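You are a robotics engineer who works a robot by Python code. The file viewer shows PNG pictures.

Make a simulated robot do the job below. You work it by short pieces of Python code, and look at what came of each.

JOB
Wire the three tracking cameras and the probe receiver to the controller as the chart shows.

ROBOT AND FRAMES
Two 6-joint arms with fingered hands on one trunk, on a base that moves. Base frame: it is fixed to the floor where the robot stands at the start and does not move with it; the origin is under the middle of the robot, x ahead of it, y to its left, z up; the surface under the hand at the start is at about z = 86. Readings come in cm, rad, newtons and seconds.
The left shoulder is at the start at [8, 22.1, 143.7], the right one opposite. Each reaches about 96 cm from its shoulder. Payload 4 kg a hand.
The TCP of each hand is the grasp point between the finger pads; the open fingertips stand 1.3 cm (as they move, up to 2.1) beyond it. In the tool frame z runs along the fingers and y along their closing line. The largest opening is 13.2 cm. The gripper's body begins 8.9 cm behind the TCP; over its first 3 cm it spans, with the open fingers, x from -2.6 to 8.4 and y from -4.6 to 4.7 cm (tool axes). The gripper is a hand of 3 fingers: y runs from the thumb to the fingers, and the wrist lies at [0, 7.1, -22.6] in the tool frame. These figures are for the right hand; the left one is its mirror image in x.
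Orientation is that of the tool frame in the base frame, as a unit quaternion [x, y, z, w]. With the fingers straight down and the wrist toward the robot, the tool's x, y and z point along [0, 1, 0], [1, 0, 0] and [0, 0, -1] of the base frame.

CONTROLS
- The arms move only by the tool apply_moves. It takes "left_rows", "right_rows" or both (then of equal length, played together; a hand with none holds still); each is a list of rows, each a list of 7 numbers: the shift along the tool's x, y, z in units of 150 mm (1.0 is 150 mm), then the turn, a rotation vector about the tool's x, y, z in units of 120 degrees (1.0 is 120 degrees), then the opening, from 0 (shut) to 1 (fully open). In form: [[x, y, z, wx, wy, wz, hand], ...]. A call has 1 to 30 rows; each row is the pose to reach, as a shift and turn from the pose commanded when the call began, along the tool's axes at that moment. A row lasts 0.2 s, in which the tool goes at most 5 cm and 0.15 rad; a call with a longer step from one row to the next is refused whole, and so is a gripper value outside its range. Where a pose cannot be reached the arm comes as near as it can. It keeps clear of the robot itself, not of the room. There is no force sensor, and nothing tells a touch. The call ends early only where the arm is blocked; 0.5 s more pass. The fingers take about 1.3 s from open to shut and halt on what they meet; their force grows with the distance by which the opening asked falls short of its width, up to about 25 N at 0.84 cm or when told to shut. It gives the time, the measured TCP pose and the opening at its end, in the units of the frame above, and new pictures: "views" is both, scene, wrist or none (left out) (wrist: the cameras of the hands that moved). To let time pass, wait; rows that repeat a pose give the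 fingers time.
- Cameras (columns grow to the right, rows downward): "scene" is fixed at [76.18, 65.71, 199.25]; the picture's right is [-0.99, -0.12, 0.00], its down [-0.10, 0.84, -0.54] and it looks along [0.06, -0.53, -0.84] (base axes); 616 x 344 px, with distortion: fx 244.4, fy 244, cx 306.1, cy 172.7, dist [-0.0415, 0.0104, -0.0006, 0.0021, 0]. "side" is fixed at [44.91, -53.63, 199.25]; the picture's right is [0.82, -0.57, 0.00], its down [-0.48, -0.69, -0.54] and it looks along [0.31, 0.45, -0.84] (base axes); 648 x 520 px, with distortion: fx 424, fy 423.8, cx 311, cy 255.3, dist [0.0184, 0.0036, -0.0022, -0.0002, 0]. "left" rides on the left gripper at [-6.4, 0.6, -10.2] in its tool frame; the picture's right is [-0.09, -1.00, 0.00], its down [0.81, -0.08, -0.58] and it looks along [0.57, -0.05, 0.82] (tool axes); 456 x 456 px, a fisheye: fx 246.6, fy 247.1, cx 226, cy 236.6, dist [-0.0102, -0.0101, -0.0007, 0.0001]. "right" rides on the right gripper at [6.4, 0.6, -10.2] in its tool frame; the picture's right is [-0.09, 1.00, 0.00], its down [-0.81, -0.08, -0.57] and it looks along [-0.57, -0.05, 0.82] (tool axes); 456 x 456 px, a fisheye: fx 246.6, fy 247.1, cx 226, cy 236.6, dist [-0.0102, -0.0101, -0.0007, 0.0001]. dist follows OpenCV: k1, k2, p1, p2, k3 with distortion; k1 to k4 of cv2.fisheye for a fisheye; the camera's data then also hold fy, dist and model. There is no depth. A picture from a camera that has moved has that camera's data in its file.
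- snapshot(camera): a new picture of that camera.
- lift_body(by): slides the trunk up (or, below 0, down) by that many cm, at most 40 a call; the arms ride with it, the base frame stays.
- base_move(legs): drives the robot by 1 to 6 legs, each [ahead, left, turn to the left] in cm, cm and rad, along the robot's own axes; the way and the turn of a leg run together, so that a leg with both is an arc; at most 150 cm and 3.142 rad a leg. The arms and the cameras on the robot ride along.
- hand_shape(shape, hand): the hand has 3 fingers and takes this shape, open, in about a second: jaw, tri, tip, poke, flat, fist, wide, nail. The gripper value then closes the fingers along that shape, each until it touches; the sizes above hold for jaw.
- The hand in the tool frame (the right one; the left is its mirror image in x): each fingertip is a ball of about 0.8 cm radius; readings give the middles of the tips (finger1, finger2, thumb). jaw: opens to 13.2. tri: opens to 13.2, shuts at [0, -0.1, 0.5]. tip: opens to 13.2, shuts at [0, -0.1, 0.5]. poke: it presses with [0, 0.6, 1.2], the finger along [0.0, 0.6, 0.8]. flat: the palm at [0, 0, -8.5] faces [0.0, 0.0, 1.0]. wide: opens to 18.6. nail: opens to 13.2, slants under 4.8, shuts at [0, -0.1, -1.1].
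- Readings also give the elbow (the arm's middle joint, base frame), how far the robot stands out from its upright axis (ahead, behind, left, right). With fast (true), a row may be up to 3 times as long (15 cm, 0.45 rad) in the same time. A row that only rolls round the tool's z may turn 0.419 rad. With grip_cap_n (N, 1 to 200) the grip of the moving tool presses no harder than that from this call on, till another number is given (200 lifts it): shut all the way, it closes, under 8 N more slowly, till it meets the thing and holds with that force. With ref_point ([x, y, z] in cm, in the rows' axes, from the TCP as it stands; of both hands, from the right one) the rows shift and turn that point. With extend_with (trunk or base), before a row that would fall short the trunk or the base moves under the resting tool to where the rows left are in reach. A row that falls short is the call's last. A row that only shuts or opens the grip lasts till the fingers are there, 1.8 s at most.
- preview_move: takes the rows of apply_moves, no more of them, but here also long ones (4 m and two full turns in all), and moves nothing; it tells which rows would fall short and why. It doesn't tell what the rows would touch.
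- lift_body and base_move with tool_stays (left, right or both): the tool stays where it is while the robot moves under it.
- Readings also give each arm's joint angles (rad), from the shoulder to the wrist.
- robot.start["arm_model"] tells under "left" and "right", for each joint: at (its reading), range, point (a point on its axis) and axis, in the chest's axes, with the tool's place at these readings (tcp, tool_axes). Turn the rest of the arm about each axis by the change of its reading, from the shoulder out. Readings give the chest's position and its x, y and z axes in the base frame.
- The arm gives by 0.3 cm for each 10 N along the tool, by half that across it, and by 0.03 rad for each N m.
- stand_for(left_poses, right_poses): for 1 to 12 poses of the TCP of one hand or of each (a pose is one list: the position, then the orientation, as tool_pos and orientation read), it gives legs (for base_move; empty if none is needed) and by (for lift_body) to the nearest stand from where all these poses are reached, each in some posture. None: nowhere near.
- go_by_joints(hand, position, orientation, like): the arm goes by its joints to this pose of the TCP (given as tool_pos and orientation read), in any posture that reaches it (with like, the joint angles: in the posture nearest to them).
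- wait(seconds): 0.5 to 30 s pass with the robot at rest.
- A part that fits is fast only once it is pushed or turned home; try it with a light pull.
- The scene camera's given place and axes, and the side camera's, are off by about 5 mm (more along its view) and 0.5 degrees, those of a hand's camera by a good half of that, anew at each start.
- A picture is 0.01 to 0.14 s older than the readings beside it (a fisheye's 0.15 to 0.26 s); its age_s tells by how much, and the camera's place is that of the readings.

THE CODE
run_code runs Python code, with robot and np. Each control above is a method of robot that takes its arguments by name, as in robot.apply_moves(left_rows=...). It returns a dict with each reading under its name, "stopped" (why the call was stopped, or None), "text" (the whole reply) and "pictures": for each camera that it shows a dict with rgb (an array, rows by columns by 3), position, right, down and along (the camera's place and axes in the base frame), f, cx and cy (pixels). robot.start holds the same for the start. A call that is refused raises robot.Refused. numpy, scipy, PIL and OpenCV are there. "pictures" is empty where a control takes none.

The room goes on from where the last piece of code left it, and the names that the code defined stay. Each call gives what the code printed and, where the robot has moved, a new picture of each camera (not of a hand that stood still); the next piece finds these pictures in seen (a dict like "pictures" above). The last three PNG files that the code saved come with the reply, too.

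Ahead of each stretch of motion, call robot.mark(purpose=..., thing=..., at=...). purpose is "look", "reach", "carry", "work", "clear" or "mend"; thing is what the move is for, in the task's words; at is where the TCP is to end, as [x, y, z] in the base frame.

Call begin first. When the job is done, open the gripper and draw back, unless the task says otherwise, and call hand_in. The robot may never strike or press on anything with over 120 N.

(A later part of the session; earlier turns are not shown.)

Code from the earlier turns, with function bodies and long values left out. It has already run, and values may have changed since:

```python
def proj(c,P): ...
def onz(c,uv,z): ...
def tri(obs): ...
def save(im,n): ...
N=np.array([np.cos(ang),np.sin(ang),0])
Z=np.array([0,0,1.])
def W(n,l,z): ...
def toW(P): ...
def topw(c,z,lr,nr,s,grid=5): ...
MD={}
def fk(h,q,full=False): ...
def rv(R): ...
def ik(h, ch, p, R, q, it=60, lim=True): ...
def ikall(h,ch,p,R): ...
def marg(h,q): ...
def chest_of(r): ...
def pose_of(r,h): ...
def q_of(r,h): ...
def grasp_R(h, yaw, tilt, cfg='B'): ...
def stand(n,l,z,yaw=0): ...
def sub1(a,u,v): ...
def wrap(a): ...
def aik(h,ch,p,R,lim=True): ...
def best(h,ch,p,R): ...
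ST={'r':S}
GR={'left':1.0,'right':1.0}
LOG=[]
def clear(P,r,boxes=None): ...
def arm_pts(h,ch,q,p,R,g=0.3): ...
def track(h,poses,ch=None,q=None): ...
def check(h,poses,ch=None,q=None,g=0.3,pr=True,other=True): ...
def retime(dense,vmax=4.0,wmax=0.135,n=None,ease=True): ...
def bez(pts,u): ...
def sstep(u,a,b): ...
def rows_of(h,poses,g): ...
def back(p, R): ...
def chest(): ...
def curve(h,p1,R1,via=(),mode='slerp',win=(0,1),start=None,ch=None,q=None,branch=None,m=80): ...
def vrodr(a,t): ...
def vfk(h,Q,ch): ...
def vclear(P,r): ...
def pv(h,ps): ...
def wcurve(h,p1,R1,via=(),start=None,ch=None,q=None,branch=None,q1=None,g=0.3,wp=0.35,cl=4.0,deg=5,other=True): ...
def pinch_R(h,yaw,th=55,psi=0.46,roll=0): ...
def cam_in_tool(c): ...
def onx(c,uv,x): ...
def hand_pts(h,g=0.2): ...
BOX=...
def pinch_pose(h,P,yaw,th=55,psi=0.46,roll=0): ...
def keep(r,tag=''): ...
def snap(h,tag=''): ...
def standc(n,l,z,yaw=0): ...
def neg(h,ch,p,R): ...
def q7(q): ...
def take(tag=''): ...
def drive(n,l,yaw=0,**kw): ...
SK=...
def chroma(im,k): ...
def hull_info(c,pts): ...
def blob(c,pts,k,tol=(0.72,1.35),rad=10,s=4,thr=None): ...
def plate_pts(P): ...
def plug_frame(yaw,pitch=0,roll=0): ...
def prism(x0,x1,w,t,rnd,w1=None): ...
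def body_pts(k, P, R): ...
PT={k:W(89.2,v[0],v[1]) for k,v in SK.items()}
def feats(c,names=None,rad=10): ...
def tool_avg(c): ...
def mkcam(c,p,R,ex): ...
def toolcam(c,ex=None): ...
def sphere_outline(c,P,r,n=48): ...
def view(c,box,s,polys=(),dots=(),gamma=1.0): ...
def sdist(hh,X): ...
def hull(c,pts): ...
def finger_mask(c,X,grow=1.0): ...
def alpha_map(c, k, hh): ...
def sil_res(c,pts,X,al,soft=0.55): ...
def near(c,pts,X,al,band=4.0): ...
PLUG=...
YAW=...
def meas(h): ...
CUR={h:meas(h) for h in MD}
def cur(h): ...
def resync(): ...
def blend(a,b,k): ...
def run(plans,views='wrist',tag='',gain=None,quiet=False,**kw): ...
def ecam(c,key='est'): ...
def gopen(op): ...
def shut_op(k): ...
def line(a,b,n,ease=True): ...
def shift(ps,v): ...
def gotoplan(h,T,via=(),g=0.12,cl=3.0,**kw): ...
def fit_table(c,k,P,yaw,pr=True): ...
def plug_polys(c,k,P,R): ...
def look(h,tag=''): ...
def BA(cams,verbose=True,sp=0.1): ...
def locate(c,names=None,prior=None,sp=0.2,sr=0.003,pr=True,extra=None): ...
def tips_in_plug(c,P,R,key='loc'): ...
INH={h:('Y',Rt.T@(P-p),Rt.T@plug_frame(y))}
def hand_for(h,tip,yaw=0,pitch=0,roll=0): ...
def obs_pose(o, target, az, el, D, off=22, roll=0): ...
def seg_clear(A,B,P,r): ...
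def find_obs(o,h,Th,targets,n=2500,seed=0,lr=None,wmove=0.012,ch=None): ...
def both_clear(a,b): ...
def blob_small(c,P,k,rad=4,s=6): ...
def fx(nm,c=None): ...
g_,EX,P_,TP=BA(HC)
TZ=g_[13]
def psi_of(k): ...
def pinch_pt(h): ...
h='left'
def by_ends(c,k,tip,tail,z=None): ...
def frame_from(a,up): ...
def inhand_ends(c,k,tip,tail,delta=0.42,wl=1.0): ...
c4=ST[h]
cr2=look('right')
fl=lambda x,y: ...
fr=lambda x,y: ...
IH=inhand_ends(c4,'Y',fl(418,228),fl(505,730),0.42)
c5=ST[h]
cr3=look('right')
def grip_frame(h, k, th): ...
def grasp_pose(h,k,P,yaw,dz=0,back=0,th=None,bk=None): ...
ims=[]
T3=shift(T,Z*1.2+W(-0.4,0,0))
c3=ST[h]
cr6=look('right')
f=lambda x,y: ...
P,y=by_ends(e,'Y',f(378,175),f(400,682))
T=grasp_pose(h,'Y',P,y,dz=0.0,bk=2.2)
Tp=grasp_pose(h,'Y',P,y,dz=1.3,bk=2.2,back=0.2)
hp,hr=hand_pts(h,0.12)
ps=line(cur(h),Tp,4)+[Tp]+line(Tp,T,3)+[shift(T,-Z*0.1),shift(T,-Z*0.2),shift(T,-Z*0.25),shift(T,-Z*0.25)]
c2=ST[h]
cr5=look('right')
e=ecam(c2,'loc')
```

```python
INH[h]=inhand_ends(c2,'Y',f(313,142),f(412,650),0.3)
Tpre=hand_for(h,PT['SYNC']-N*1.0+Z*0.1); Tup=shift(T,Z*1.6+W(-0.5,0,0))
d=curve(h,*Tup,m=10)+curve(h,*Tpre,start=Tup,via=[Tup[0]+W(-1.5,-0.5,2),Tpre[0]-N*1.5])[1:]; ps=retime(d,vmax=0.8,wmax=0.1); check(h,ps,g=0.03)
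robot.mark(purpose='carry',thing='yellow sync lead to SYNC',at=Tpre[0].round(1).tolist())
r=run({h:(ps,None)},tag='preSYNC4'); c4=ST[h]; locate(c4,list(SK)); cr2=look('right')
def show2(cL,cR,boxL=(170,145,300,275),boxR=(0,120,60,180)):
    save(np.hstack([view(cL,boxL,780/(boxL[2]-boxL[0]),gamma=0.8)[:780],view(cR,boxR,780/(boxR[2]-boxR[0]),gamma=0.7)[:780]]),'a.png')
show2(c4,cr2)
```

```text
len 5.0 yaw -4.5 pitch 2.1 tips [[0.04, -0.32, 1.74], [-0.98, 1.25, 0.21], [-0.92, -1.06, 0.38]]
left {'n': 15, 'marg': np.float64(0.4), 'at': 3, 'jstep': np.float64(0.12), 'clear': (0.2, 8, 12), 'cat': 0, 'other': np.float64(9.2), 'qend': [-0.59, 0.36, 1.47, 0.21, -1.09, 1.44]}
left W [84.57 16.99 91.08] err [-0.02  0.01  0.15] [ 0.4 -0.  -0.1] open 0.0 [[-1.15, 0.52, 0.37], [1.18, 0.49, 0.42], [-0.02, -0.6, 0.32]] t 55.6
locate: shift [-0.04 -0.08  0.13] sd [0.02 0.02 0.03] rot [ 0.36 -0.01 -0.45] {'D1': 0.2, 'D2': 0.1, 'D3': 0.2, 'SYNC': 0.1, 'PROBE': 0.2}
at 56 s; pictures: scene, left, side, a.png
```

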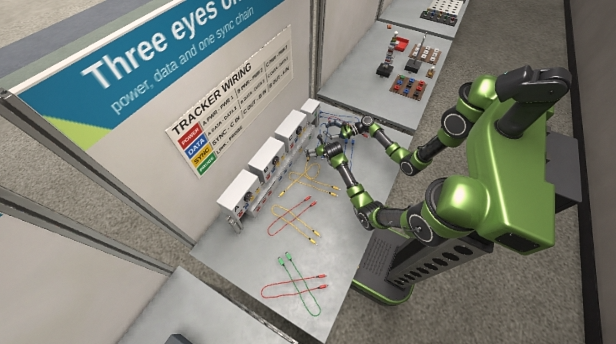

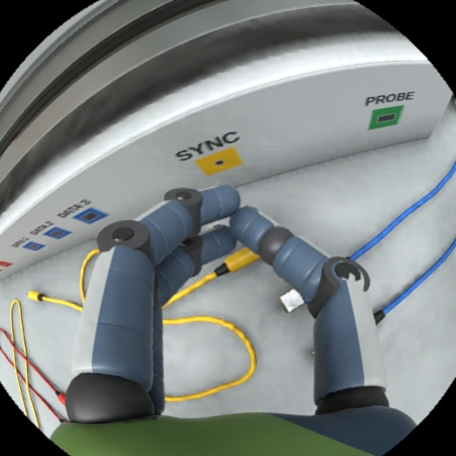

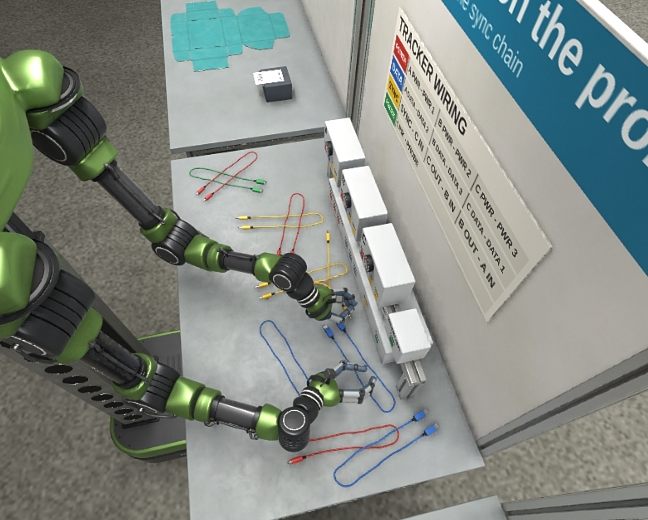

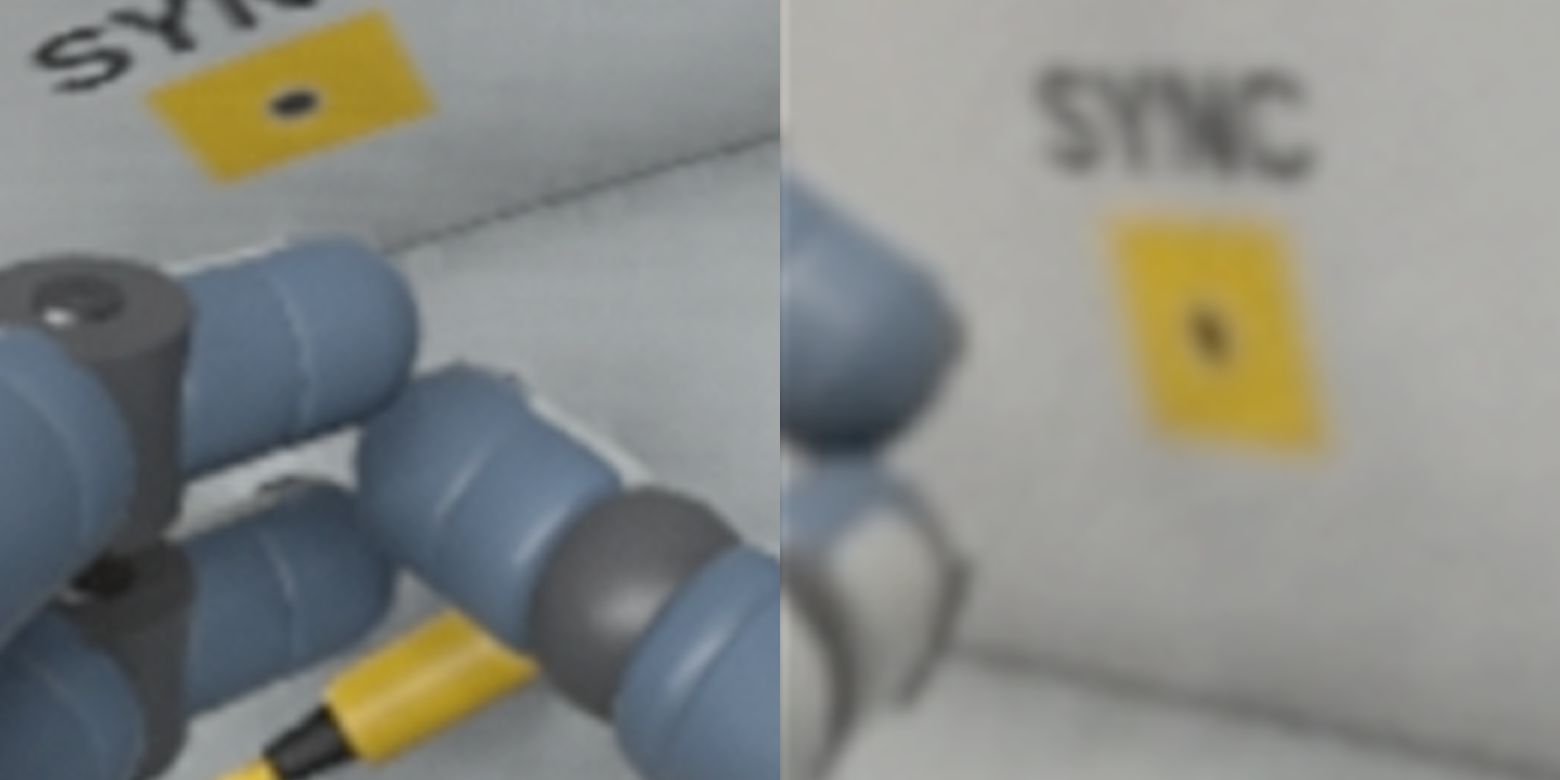

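```python
take('drop4')
def hand_pts(h,g=0.12):
    s=1 if h=='right' else -1; w=0.86+g*6.6; d=w-2.15; P=[]
    ch_=[(w,-1.05,0.8),(3.9+d*.85,-1.8,0.85),(4.6+d*.65,-3.3,0.95),(5.3+d*.5,-4.9,1.05),(4.1+d*.25,-6.6,1.05),(2.9,-8.4,1.4)]
    for x in (1.2,-1.2): P+=[([x,y,z],r) for y,z,r in ch_]
    P+=[([0,y,z],r) for y,z,r in [(-w,-1.2,0.87),(-3.7-d*.85,-2.5,0.85),(-5.1-d*.65,-3.5,1.0),(-6.5-d*.5,-4.5,1.1),(-4.8-d*.25,-6.4,1.05),(-3.1,-8.3,1.4)]]
    P+=[([0,-2.4,-11],2.8),([0,2.4,-11],2.8),([6.4*s,0.6,-10.8],2.1),([3.5*s,0.6,-11.3],2.1),([0,0.5,-14.5],3.5),([0,2.9,-17.5],3.6),([0,7.1,-22.6],5.8)]
    return np.array([p for p,r in P]),np.array([r for p,r in P])
BOX=[((89.2,102,),(-0.1,62.3),(86,94.4)),((89.2,98),(10.6,70.2),(100.8,111.4)),((89.2,98),(-4.8,5.2),(100.8,108)),((91.5,95.5),(-8,72),(86,101)),
     ((87.6,90),(17.3,21.5),(106.5,110.8)),((87.6,90),(38.3,42.5),(106.5,110.8)),((87.6,90),(59.3,63.5),(106.5,110.8)),((108,120),(-100,200),(0,250)),((36.3,110),(-160,220),(80,86.14))]
BX=np.array(BOX,float); MN=np.array([0,0,-1.1])
def nail_pose(h,Q,yaw,tilt=0):
    R=grasp_R(h,yaw,tilt,'B'); return Q-R@MN,R
def both(h,ch,p,R): 
    qs=aik(h,ch,p,R); return '/'.join(('%.1f'%marg(h,q))+('n' if q[4]<0 else 'p') for q in qs) or '-'
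picks={k:(*toW(PT[k+'a'])[:2],YAW[k+'a']) for k in ('R1','G','Y1','R2','Y3','B1','B2','R3','B3')}
for st in [(18,28,136),(18,28,146),(18,28,156),(18,45,146),(18,10,146)]:
  ch=standc(*st); print(st)
  for hh in ('right','left'):
    print('  ',hh,' '.join('%s:%s'%(k,both(hh,ch,*nail_pose(hh,W(n,l,87),y))) for k,(n,l,y) in picks.items()),'|',' '.join('%s:%s'%(k,both(hh,ch,*nail_pose(hh,PT[k]-N*2.1,0,14))) for k in('P1','P3','D2','SYNC','PROBE','APWR','BPWR','BOUT','CIN','LINK')))
for k in('P1','D1','D2','SYNC','CIN','CDATA','COUT'):
    for hh in MD:
        hp,hr=hand_pts(hh,0.05); print(k,hh,[clear(hp@T[1].T+T[0],hr,BOX[:-1])[::2] for T in [nail_pose(hh,PT[k]-N*2.1+Z*0.3,0,t) for t in (6,10,14,18)]], [clear((hp@T[1].T+T[0])[[*range(2,6),*range(8,25)]],hr[[*range(2,6),*range(8,25)]],BOX[:-1])[::2] for T in [nail_pose(hh,PT[k]-N*2.1+Z*0.3,0,t) for t in (14,18)]])
```

```text
(18, 28, 136)
   right R1:- G:- Y1:0.1p/0.4n R2:- Y3:0.4p/0.4n B1:0.1n B2:- R3:- B3:- | P1:- P3:- D2:0.3p/0.3n SYNC:0.2p/0.2n PROBE:0.3p/0.3n APWR:- BPWR:- BOUT:0.0p/0.0n CIN:0.0p/0.0n LINK:0.2p/0.2n
   left R1:- G:0.2p/0.5n Y1:- R2:0.0n Y3:0.4p/0.4n B1:- B2:- R3:- B3:- | P1:0.4p/0.4n P3:0.3p/0.3n D2:0.2p/0.2n SYNC:- PROBE:- APWR:0.3p/0.3n BPWR:0.1p/0.1n BOUT:0.0p/0.0n CIN:0.0p/0.0n LINK:-
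(18, 28, 146)
   right R1:- G:- Y1:0.1p/0.6n R2:0.3p/0.3n Y3:0.4p/0.6n B1:0.2n B2:- R3:- B3:- | P1:- P3:- D2:- SYNC:0.5p/0.5n PROBE:0.4p/0.5n APWR:- BPWR:- BOUT:0.2p/0.2n CIN:0.2p/0.2n LINK:0.3p/0.3n
   left R1:0.1p/0.1n G:0.2p/0.6n Y1:0.0p/0.0n R2:0.1n Y3:0.4p/0.6n B1:- B2:- R3:- B3:- | P1:0.4p/0.6n P3:0.4p/0.5n D2:0.4p/0.5n SYNC:- PROBE:- APWR:0.4p/0.5n BPWR:0.2p/0.2n BOUT:0.2p/0.2n CIN:0.3p/0.3n LINK:-
(18, 28, 156)
   right R1:- G:- Y1:- R2:- Y3:0.4p/0.8n B1:0.0p/0.3n B2:0.0p/0.2n R3:0.3p/0.3n B3:- | P1:- P3:- D2:- SYNC:- PROBE:0.3p/0.3n APWR:- BPWR:- BOUT:- CIN:0.4p/0.4n LINK:0.4p/0.5n
   left R1:0.3p/0.3n G:0.3p/0.8n Y1:0.3p/0.3n R2:0.2n Y3:0.4p/0.8n B1:- B2:- R3:- B3:- | P1:0.4p/0.4n P3:0.3p/0.3n D2:- SYNC:- PROBE:- APWR:0.4p/0.7n BPWR:0.4p/0.5n BOUT:0.4p/0.4n CIN:- LINK:-
(18, 45, 146)
   right R1:0.4p/0.7n G:- Y1:0.2p/0.7n R2:- Y3:0.3p/0.3n B1:0.2p/0.6n B2:0.1p/0.1n R3:0.0p/0.0n B3:- | P1:- P3:- D2:0.5p/0.5n SYNC:0.4p/0.6n PROBE:0.4p/0.7n APWR:- BPWR:0.2p/0.2n BOUT:0.2p/0.2n CIN:0.3p/0.3n LINK:0.3p/0.5n
   left R1:0.4p/0.4n G:0.4p/0.6n Y1:0.3p/0.3n R2:0.1n Y3:0.2p/0.7n B1:- B2:- R3:- B3:- | P1:0.5p/0.5n P3:0.4p/0.5n D2:- SYNC:- PROBE:- APWR:0.3p/0.3n BPWR:0.2p/0.2n BOUT:0.3p/0.3n CIN:- LINK:-
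(18, 10, 146)
   right R1:- G:- Y1:- R2:- Y3:0.3p/0.9n B1:- B2:- R3:0.2p/0.2n B3:- | P1:- P3:- D2:- SYNC:- PROBE:0.4p/0.5n APWR:- BPWR:- BOUT:- CIN:0.2p/0.2n LINK:0.2p/0.2n
   left R1:0.1p/0.1n G:0.0p/0.3n Y1:- R2:0.2p/0.6n Y3:0.3p/0.3n B1:- B2:0.4p/0.7n R3:0.3p/0.8n B3:- | P1:0.4p/0.8n P3:0.4p/0.7n D2:0.4p/0.6n SYNC:0.4p/0.5n PROBE:- APWR:0.3p/0.7n BPWR:0.4p/0.4n BOUT:0.3p/0.3n CIN:0.2p/0.2n LINK:0.3p/0.3n
P1 left [(-1.5, 24), (-0.0, 24), (0.1, 0), (0.1, 0)] [(0.5, 0), (0.6, 0)]
P1 right [(-2.4, 24), (-1.1, 24), (0.1, 6), (0.1, 6)] [(0.2, 20), (0.6, 4)]
D1 left [(-1.5, 24), (-0.0, 24), (0.1, 0), (0.1, 0)] [(0.5, 0), (0.6, 0)]
D1 right [(-1.7, 24), (-0.6, 24), (0.1, 6), (0.1, 6)] [(0.5, 4), (0.6, 4)]
D2 left [(-1.5, 24), (-0.0, 24), (0.1, 0), (0.1, 0)] [(0.5, 0), (0.6, 0)]
D2 right [(-3.0, 24), (-1.6, 24), (-0.1, 24), (0.1, 6)] [(-0.1, 20), (0.6, 4)]
SYNC left [(-1.5, 24), (0.0, 24), (0.1, 0), (0.1, 0)] [(0.5, 0), (0.7, 0)]
SYNC right [(-1.8, 24), (-0.7, 24), (0.1, 6), (0.1, 6)] [(0.5, 4), (0.7, 4)]
CIN left [(-0.2, 17), (0.1, 0), (0.1, 0), (0.1, 0)] [(0.5, 10), (0.6, 10)]
CIN right [(-1.4, 11), (-0.8, 11), (-0.4, 9), (-0.3, 9)] [(-0.4, 5), (-0.3, 5)]
CDATA left [(-1.4, 5), (-0.8, 5), (-0.4, 4), (-0.2, 3)] [(-0.4, 2), (-0.2, 1)]
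CDATA right [(-0.2, 17), (0.1, 6), (0.1, 6), (0.1, 6)] [(0.5, 10), (0.6, 10)]
COUT left [(-0.3, 15), (-0.0, 15), (0.1, 0), (0.1, 0)] [(0.2, 11), (0.4, 11)]
COUT right [(-1.1, 9), (-1.1, 9), (-0.8, 9), (-0.5, 9)] [(-0.8, 5), (-0.5, 5)]
at 56 s; pictures: none, as the robot has not moved
```

```python
CUR['left']=c4['loc']; CUR['right']=cr2['est']
h='right'; k='Y'; P=PT['Y3b']; y=YAW['Y3b']
def npick(h,k,P,yaw,dz=0,bk=2.1,tilt=0):
    d=plug_frame(yaw)[:,0]; Q=P+d*(PLUG[k]['Lb']/2-bk); return nail_pose(h,np.array([Q[0],Q[1],TZ+0.9+dz]),yaw,tilt)
Tp=npick(h,k,P,y,dz=5); Tins=nail_pose(h,PT['SYNC']-N*3.3+Z*0.0,0,14)
print(q_of(ST['r'],h),aik(h,chest(),*Tp),aik(h,chest(),*npick(h,k,P,y)),aik(h,chest(),*Tins))
To=find_obs('left','right',Tins,[PT['SYNC']],n=6000,lr=None)
```

```text
[ 0.482  0.082  1.557  1.227 -1.37   0.052] [array([-0.37432495,  0.1335202 ,  1.97160095, -2.44843784,  1.82058829,
       -1.02793741]), array([-0.37432495,  0.1335202 ,  1.97160095,  0.69311848, -1.82049621,
        2.11360871])] [array([-0.37414187,  0.08684449,  1.87475116, -2.46626007,  1.70939376,
       -1.12048038]), array([-0.37414187,  0.08684449,  1.87475116,  0.67530132, -1.70930168,
        2.02106957])] [array([-0.3268556 ,  0.5676167 ,  1.23662312,  2.38903116,  1.77376269,
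        1.81293556]), array([-0.3268556 ,  0.5676167 ,  1.23662312, -0.75259563, -1.77367061,
       -1.32870193])]
at 56 s; pictures: none, as the robot has not moved
```

```python
def find_obs(o,h,Th,targets,n=2500,seed=0,wmove=0.012,ch=None,cfgs=('A',),azr=(25,88),Dr=(16,38),mcl=3.0):
    rng=np.random.default_rng(seed); ch=ch or chest(); qh=neg(h,ch,*Th); Pb,rb=arm_pts(h,ch,qh,*Th,0.05); best=[]; sg=1 if o=='right' else -1; why={}
    t0=targets[0]; ray1=t0-(Th[0]+Th[1]@EX[h][0]); ray1/=np.linalg.norm(ray1); tc=toolcam(ST[o]); hp,hr=hand_pts(o,GR[o])
    for i in range(n):
        az=sg*rng.uniform(*azr); el=rng.uniform(3,42); D=rng.uniform(*Dr); cp=t0-plug_frame(az,-el)[:,0]*D
        if seg_clear(cp,t0,Pb,rb)<0.3: why['hid']=why.get('hid',0)+1; continue
        if rng.choice(cfgs)=='A': R=pinch_R(o,az+rng.uniform(-70,40)*sg,rng.uniform(50,90),rng.uniform(-0.2,0.6))
        else: R=grasp_R(o,az+rng.uniform(-50,50),rng.uniform(0,50),'B')
        p=cp-R@EX[o][0]; ok=True
        for t in targets:
            tt=R.T@(t-p); uv=proj(tc,tt)
            if not(40<uv[0]<415 and 25<uv[1]<370 and np.hypot(uv[0]-226,uv[1]-236)<235) or seg_clear(tc['position'],tt,hp[:18],hr[:18])<0.8: ok=False
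        if not ok: why['img']=why.get('img',0)+1; continue
        q=neg(o,ch,p,R)
        if q is None or marg(o,q)<0.15: why['ik']=why.get('ik',0)+1; continue
        Pa,ra=arm_pts(o,ch,q,p,R,GR[o])
        if clear(Pa,ra)[0]<mcl or (np.linalg.norm(Pa[:,None]-Pb,axis=2)-ra[:,None]-rb).min()<4: why['col']=why.get('col',0)+1; continue
        v=(t0-cp)/D; qual=246/D*np.sqrt(1-(v@ray1)**2); mv=np.linalg.norm(p-cur(o)[0])+12*np.linalg.norm(rv(R@cur(o)[1].T))
        best.append((np.log(qual)-wmove*mv,qual,az,el,D,p,R,q))
    best.sort(key=lambda b:-b[0]); print(why,len(best))
    for b in best[:3]: print('obs q %.1f az %.0f el %.0f D %.0f'%b[1:5],toW(b[5]).round(1),toW(b[6][:,2]).round(2),b[7].round(2),proj(tc,b[6].T@(t0-b[5])).round(0))
    return best[0][5:7] if best else None
To=find_obs('left','right',Tins,[PT['SYNC']],n=8000,cfgs=('A','B'))
To2=find_obs('left','right',Tins,[PT['SYNC']],n=6000,cfgs=('B',),wmove=0.003)
```

```text
{'hid': 5697, 'img': 1169, 'col': 488, 'ik': 640} 6
obs q 7.7 az -73 el 25 D 28 [83.8 38.  90.3] [ 0.61 -0.49 -0.63] [ 0.1   0.28  1.49  1.11 -1.66  0.69] [370.  83.]
obs q 6.2 az -72 el 30 D 34 [85.3 41.9 96.7] [ 0.8  -0.4  -0.45] [ 0.16  0.2   1.69  1.15 -1.52  0.64] [390. 161.]
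obs q 6.4 az -76 el 20 D 35 [82.8 44.7 91.3] [ 0.6  -0.52 -0.61] [ 0.25  0.28  1.48  1.22 -1.77  0.71] [381.  96.]
{'hid': 4294, 'img': 1080, 'ik': 251, 'col': 375} 0
at 56 s; pictures: none, as the robot has not moved
```

```python
def plan2(tl,tr,vl=(),vr=(),gl=0.1,gr=0.15,vmax=4.0,ql=None,qr=None):
    dl=wcurve('left',*tl,via=vl,q1=neg('left',chest(),*tl) if ql is None else ql,g=gl,cl=3,other=False); dr=wcurve('right',*tr,via=vr,q1=neg('right',chest(),*tr) if qr is None else qr,g=gr,cl=3,other=False)
    a,b=retime(dl,vmax),retime(dr,vmax); n=max(len(a),len(b)); a=retime(dl,vmax,n=n); b=retime(dr,vmax,n=n)
    check('left',a,g=gl,other=False); check('right',b,g=gr,other=False); print('between',both_clear(a,b)); return a,b
To=(To[0]+Z*1.0,To[1]); Tp=npick('right','Y',P,y,dz=6)
a,b=plan2(To,Tp,vl=[cur('left')[0]+W(-6,4,5),To[0]+W(-5,0,5)],vr=[cur('right')[0]+W(-8,0,10),Tp[0]+W(0,-8,6)])
print(np.array([toW(p) for p,R in b[::3]]).round(0).tolist()); pv('right',b)
```

```text
left {'n': 15, 'marg': np.float64(0.33), 'at': 14, 'jstep': np.float64(0.1), 'clear': (3.0, 0, 7), 'cat': 14, 'other': None, 'qend': [0.1, 0.28, 1.52, 1.11, -1.68, 0.71]}
right {'n': 15, 'marg': np.float64(0.16), 'at': 14, 'jstep': np.float64(0.21), 'clear': (4.2, 8, 15), 'cat': 0, 'other': None, 'qend': [-0.37, 0.15, 1.99, 0.7, -1.84, 2.13]}
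between 7.5
[[83.0, -3.0, 92.0], [77.0, 0.0, 97.0], [72.0, 7.0, 97.0], [67.0, 17.0, 96.0], [63.0, 26.0, 93.0]]
preview: right hand would fall short: row 11, 12, 13, 14, 15 (row 11: the arm would meet the other arm; short by 1.9 cm and 0.07 rad; the last pose is in reach with the trunk moved by 20.0 cm; with extend_with the robot looks for a place from which the rows are in reach)
at 56 s; pictures: scene, side
```

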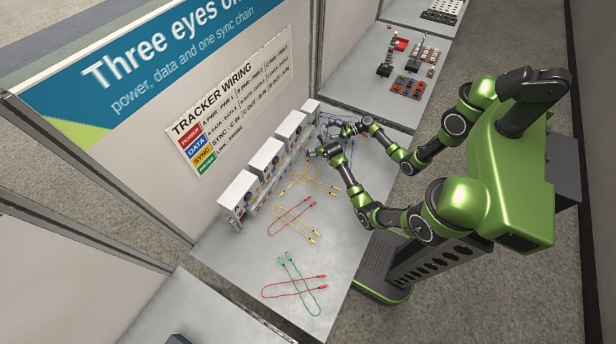

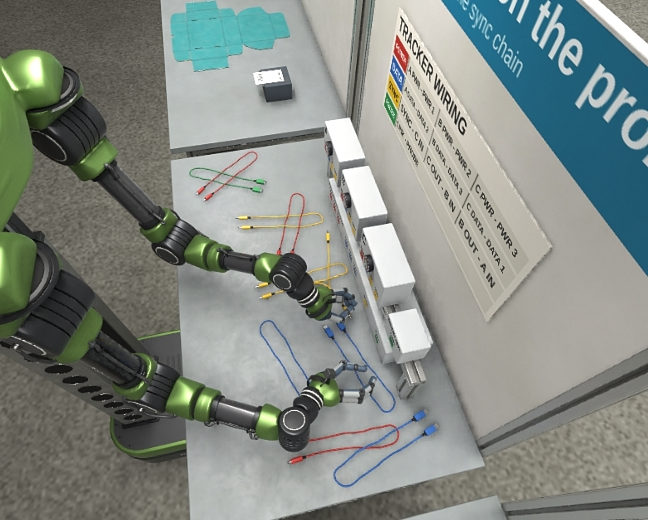

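```python
robot.mark(purpose='reach',thing='yellow sync lead',at=npick('right','Y',P,y)[0].round(1).tolist())
r=run({'left':(a,0.12),'right':(b,None)},tag='preY3b',views='none',grip_cap_n=5)
if not r['bad']:
    r=keep(robot.hand_shape(shape='nail',hand='right')); GR['right']=1
    h='right'; Tq=npick(h,'Y',P,y,dz=2.5); ps=line(cur(h),Tq,7)
    r=run({h:(ps,gopen(2.1))},tag='preY3b'); c1=ST[h]
    LMP=[k for k in PT if k not in('Y2b','Y3b')]
    CUR[h]=locate(c1,LMP); c=ecam(c1,'loc'); P,y=fit_table(c,'Y',P,y); print(toW(P))
    save(view(c,(130,150,330,320),5,plug_polys(c,'Y',P,plug_frame(y)),gamma=0.7),'a.png')
```

```text
left W [83.65 38.19 91.28] err [-0.18  0.18 -0.07] [-0.1  0.2  0.5] open 1.58 [[-1.29, 1.56, 0.48], [1.22, 1.57, 0.42], [0.12, -1.69, 0.39]] t 59.9
right W [62.96 27.72 91.97] err [0.14 0.03 0.03] [ 0.1 -0.1  0. ] open 2.57 [[1.21, 2.14, 0.41], [-1.2, 2.1, 0.44], [-0.05, -2.2, 0.41]] t 59.9
right W [62.84 27.6  88.37] err [ 0.02 -0.1  -0.07] [-0.  -0.1 -0.1] open 2.58 [[1.22, 1.99, -1.14], [-1.22, 2.02, -1.08], [-0.01, -2.14, -1.18]] t 62.8
locate: shift [-0.16 -0.05 -0.08] sd [0.06 0.15 0.14] rot [-0.02 -0.04 -0.01] {'R2a': 0.1}
plug moved by [-0.16 -0.02] yaw 188.1 rms 0.241 1059
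[61.96259437 27.59509742 86.69036042]
at 63 s; pictures: scene, right, left, side, a.png
```

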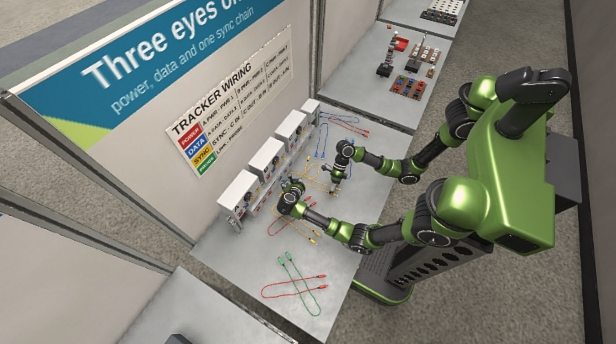

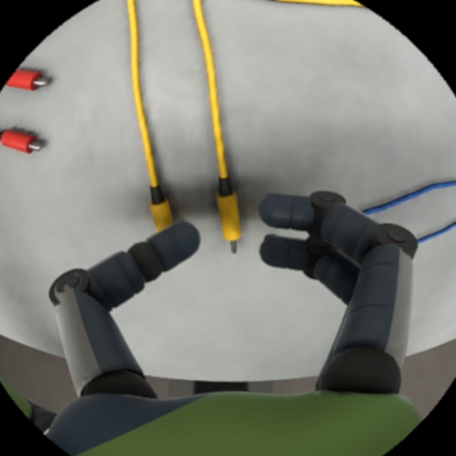

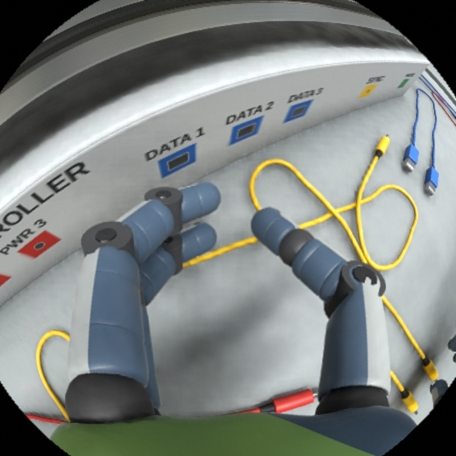

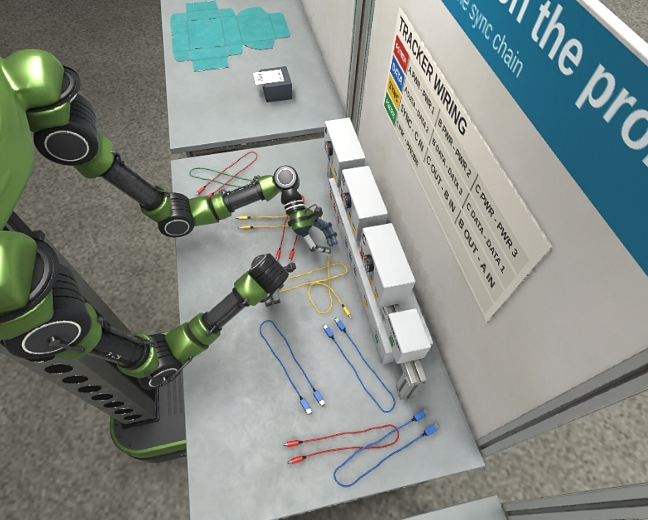

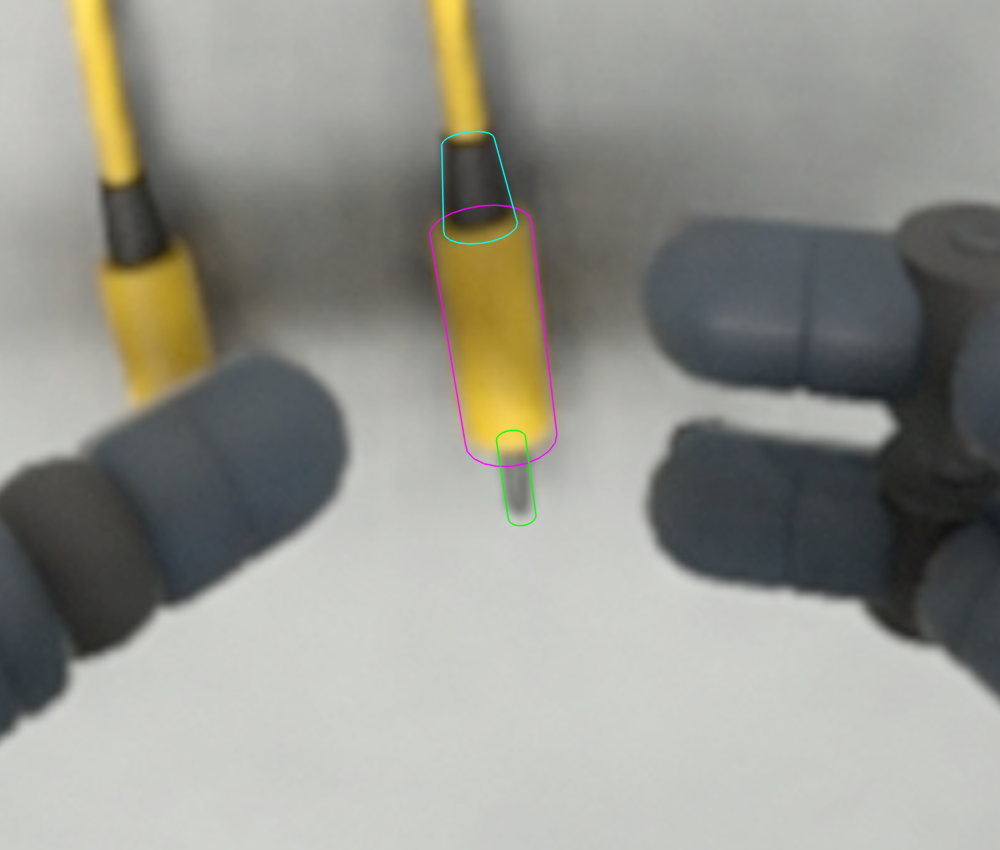

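```python
P=(P+PT['Y3b'])/2; y=187
T=npick(h,'Y',P,y,dz=-0.3,bk=2.0)
r=run({h:(line(cur(h),T,4)+[T],gopen(1.7))},tag='nail_down'); c1=ST[h]
r=run({h:([T,T],0)},tag='nail_shut',grip_cap_n=5); c2=ST[h]
for c in (c1,c2): locate(c,LMP); print(tips_in_plug(c,P,plug_frame(y)).round(2))
save(np.hstack([view(ecam(x,'loc'),(165,170,295,300),6,plug_polys(ecam(x,'loc'),'Y',P,plug_frame(y)),gamma=0.6) for x in (c1,c2)]),'a.png')
```

```text
right W [62.69 27.73 85.68] err [0.06 0.05 0.04] [ 0.  -0.  -0.1] open 1.85 [[1.2, 1.68, -1.15], [-1.16, 1.61, -1.16], [0.0, -1.82, -1.17]] t 64.1
right W [62.68 27.68 85.64] err [ 0.04  0.   -0.  ] [-0.  -0.  -0.1] open 0.67 [[1.21, 1.03, -1.06], [-1.24, 1.09, -1.16], [-0.03, -1.23, -1.31]] t 65.6
no landmarks
Traceback (most recent call last):
  File "code59", line 6, in <module>
    for c in (c1,c2): locate(c,LMP); print(tips_in_plug(c,P,plug_frame(y)).round(2))
                                           ~~~~~~~~~~~~^^^^^^^^^^^^^^^^^^^
  File "code33", line 3, in tips_in_plug
    p,Rt=c[key]; return ((c['tips']@Rt.T+p)-P)@R
         ~^^^^^
KeyError: 'loc'
at 66 s; pictures: scene, right, side
```

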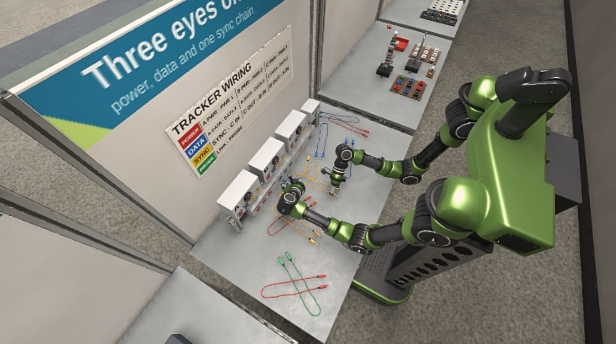

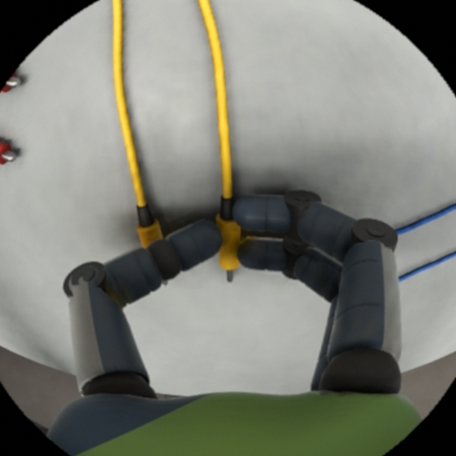

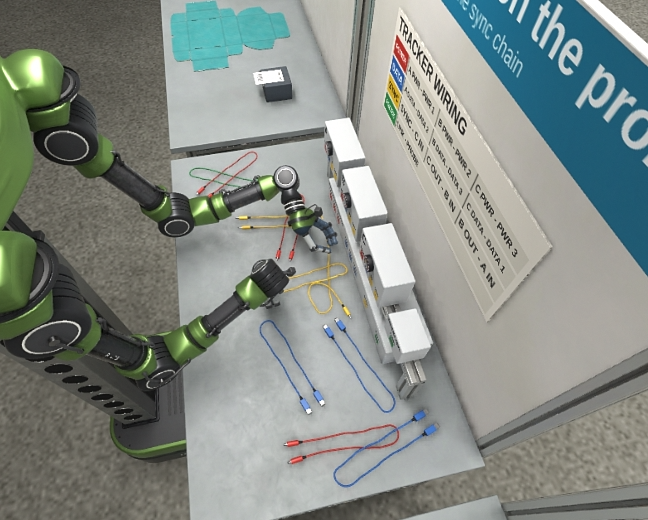

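```python
for c in (c1,c2): c['loc']=c['est']; print(tips_in_plug(c,P,plug_frame(y)).round(2))
save(np.hstack([view(ecam(x,'loc'),(165,170,295,300),6,plug_polys(ecam(x,'loc'),'Y',P,plug_frame(y)),gamma=0.55) for x in (c1,c2)]),'a.png')
cl5=look('left'); save(view(cl5,(376,330,456,430),9,gamma=0.7),'b.png')
```

```text
[[-1.8   1.68  0.1 ]
 [ 0.56  1.61  0.11]
 [-0.6  -1.82  0.12]]
[[-1.81  1.03  0.01]
 [ 0.64  1.09  0.11]
 [-0.57 -1.23  0.26]]
at 66 s; pictures: a.png, b.png
```

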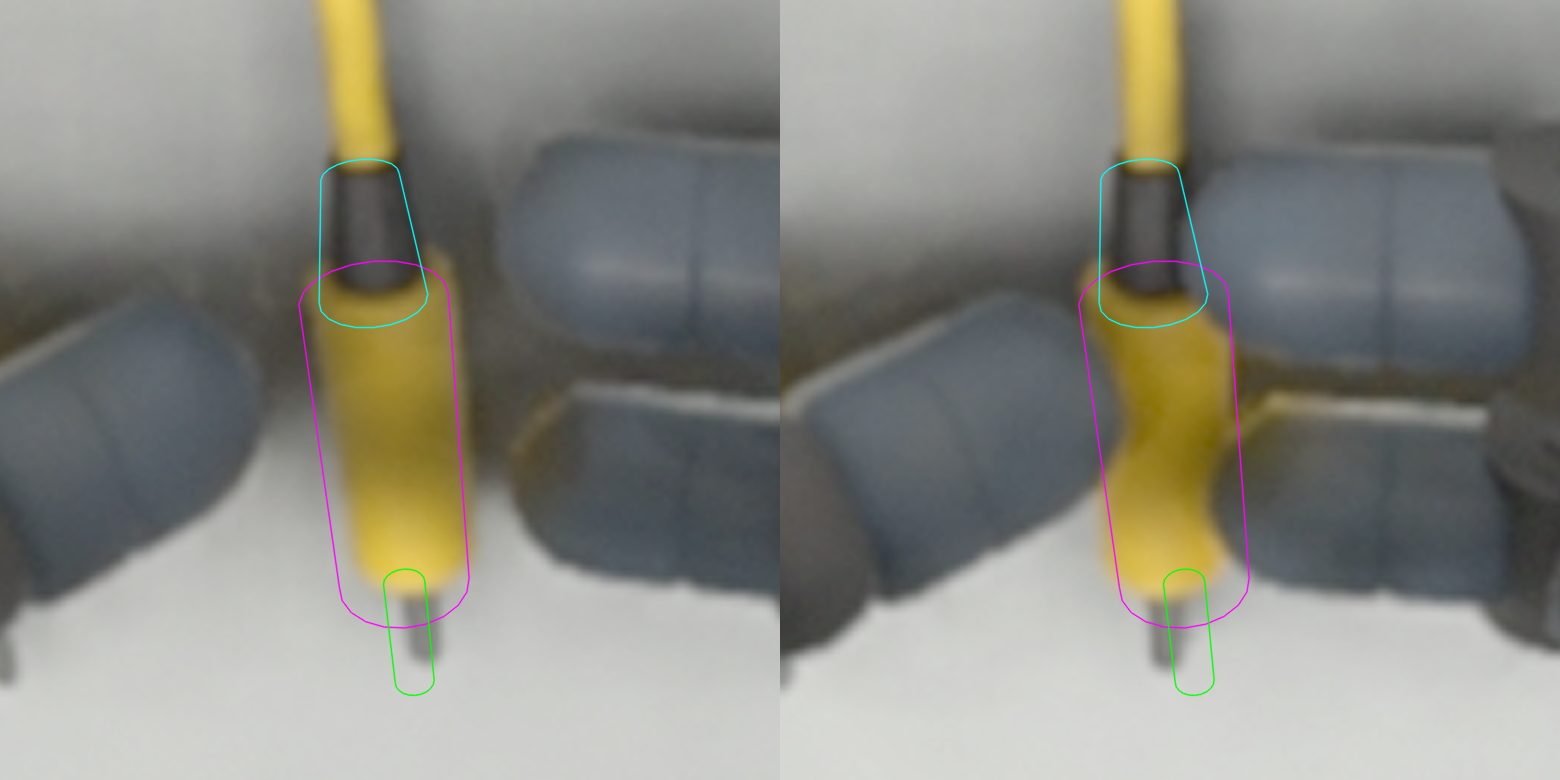

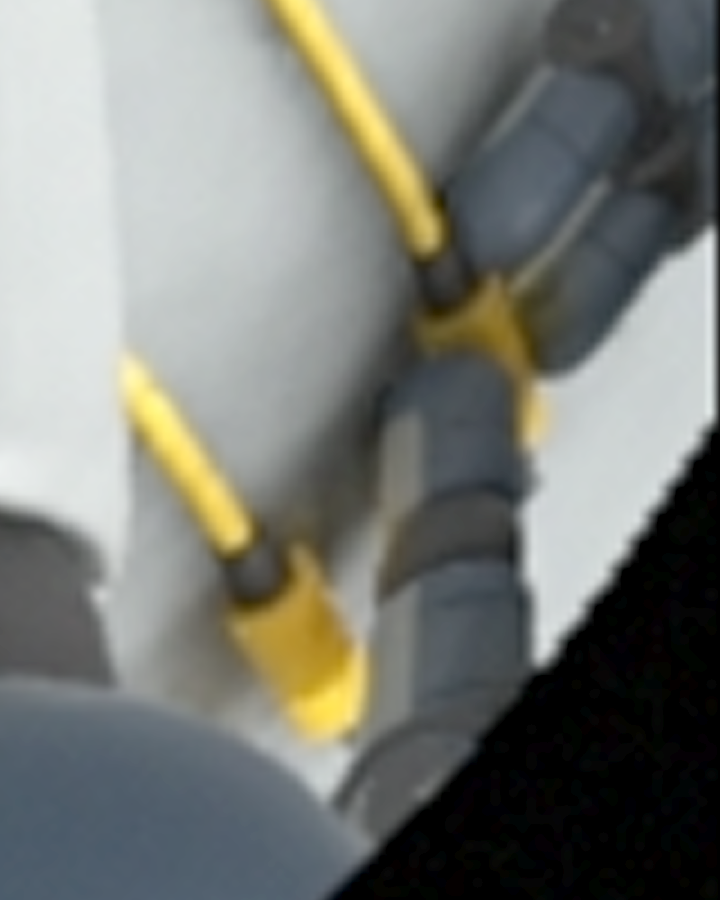

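```python
cA=[c for c in LOG if c.get('tag')=='preY3b' and c['name']=='right'][-1]
eA,eB=ecam(cA,'meas'),ecam(c1,'meas'); print(toW(cA['meas'][0]),toW(c1['meas'][0]),toW(c2['meas'][0]))
A,e1=tri([(eA,np.array([233.8,253.2])),(eB,np.array([235.8,280.3]))]); B,e2=tri([(eA,np.array([223.6,178.0])),(eB,np.array([225.8,197.5]))])
print(toW(A),e1,toW(B),e2,np.linalg.norm(A-B))
for z in (86.69,86.5,86.3,86.1):
    print(z,[np.linalg.norm(onz(e,a,z)-onz(e,b,z)).round(2) for e,a,b in((eA,[233.8,253.2],[223.6,178.0]),(eB,[235.8,280.3],[225.8,197.5]))],toW(onz(eB,[235.8,280.3],z)+onz(eB,[225.8,197.5],z))/2,toW(PT['Y3b']))
save(np.hstack([topw(eA,86.69,(46,22),(76,56),32,2),topw(eB,86.69,(46,22),(76,56),32,2)]),'a.png'); print({k:toW(PT[k]).round(2) for k in('Y3a','Y3b','R2a','R2b')})
```

```text
[62.83859443 27.59534479 88.36588627] [62.69444854 27.73190203 85.68461106] [62.67814703 27.67998844 85.63702798]
[58.93560658 27.19228243 85.90629624] [array([-0.1,  0. ]), array([ 0.1, -0. ])] [64.40109822 27.89761017 86.38505853] [array([-0.3,  0.1]), array([ 0.3, -0.1])] 5.5315729627538
86.69 [np.float64(5.0), np.float64(4.87)] [62.13281244 27.58629165 86.69      ] [62.12015649 27.61679468 86.69036042]
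86.5 [np.float64(5.08), np.float64(4.97)] [61.99137351 27.57869029 86.5       ] [62.12015649 27.61679468 86.69036042]
86.3 [np.float64(5.16), np.float64(5.07)] [61.84249042 27.57068886 86.3       ] [62.12015649 27.61679468 86.69036042]
86.1 [np.float64(5.25), np.float64(5.18)] [61.69360733 27.56268743 86.1       ] [62.12015649 27.61679468 86.69036042]
{'Y3a': array([61.73, 31.56, 86.69]), 'Y3b': array([62.12, 27.62, 86.69]), 'R2a': array([71.8 , 39.92, 86.71]), 'R2b': array([68.11, 41.43, 86.71])}
at 66 s; pictures: a.png
```

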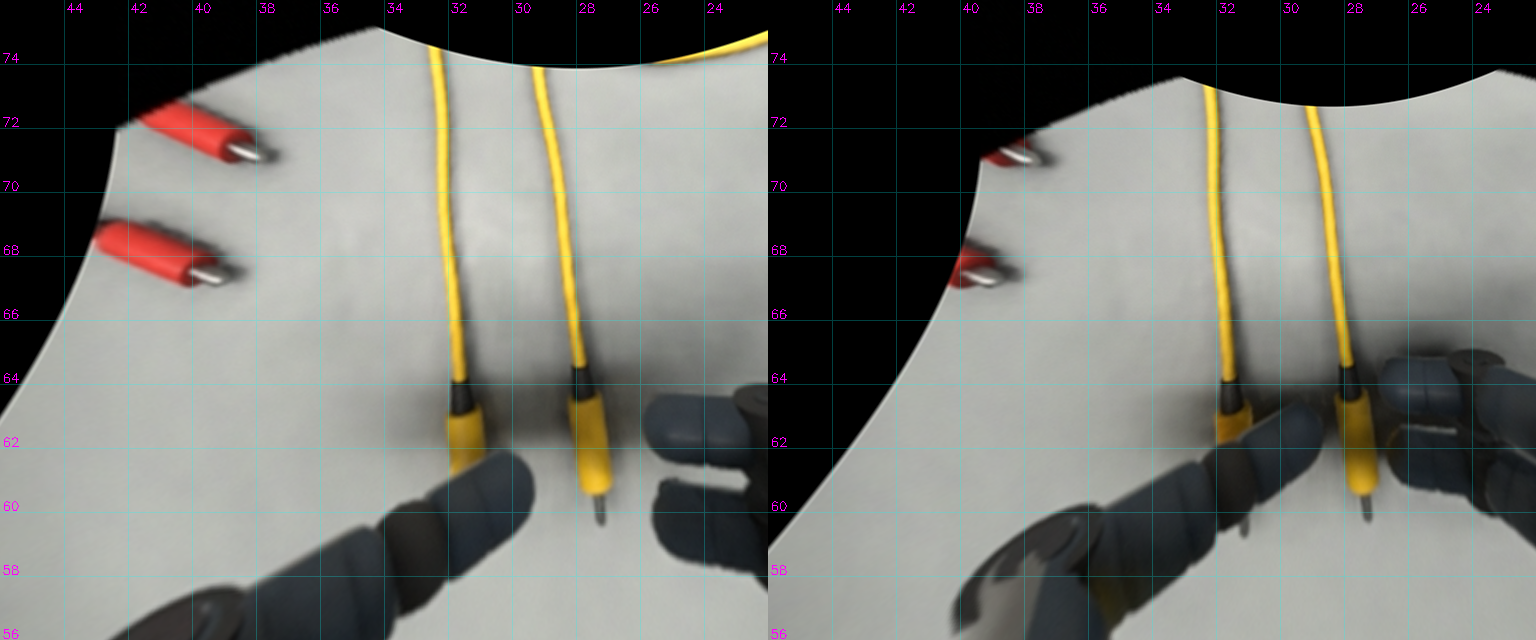

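```python
T2=shift(T,-Z*0.35)
r=run({h:([T2,T2],None)},tag='nail_press'); c3=ST[h]
robot.mark(purpose='carry',thing='yellow sync lead',at=(T[0]+Z*3.6).round(1).tolist())
r=run({h:([shift(T2,Z*0.8*i) for i in range(1,6)],None)},tag='nail_lift'); c4=ST[h]; cl6=look('left')
save(np.hstack([view(x,(185,180,285,300),6,gamma=0.55) for x in (c3,c4)]+[view(cl6,(396,320,456,400),9,gamma=0.7)]),'a.png')
```

```text
right W [62.83 27.73 85.63] err [0.2  0.05 0.34] [ 0.1 -0.1 -0.1] open 0.69 [[1.21, 1.03, -1.06], [-1.24, 1.09, -1.16], [0.0, -1.07, -1.25]] t 66.2
right W [62.75 27.83 89.38] err [0.11 0.15 0.09] [-0.1 -0.1 -0.1] open 0.61 [[1.21, 0.97, -1.02], [-1.23, 1.05, -1.14], [-0.01, -1.22, -1.16]] t 67.7
at 68 s; pictures: scene, right, side, a.png
```

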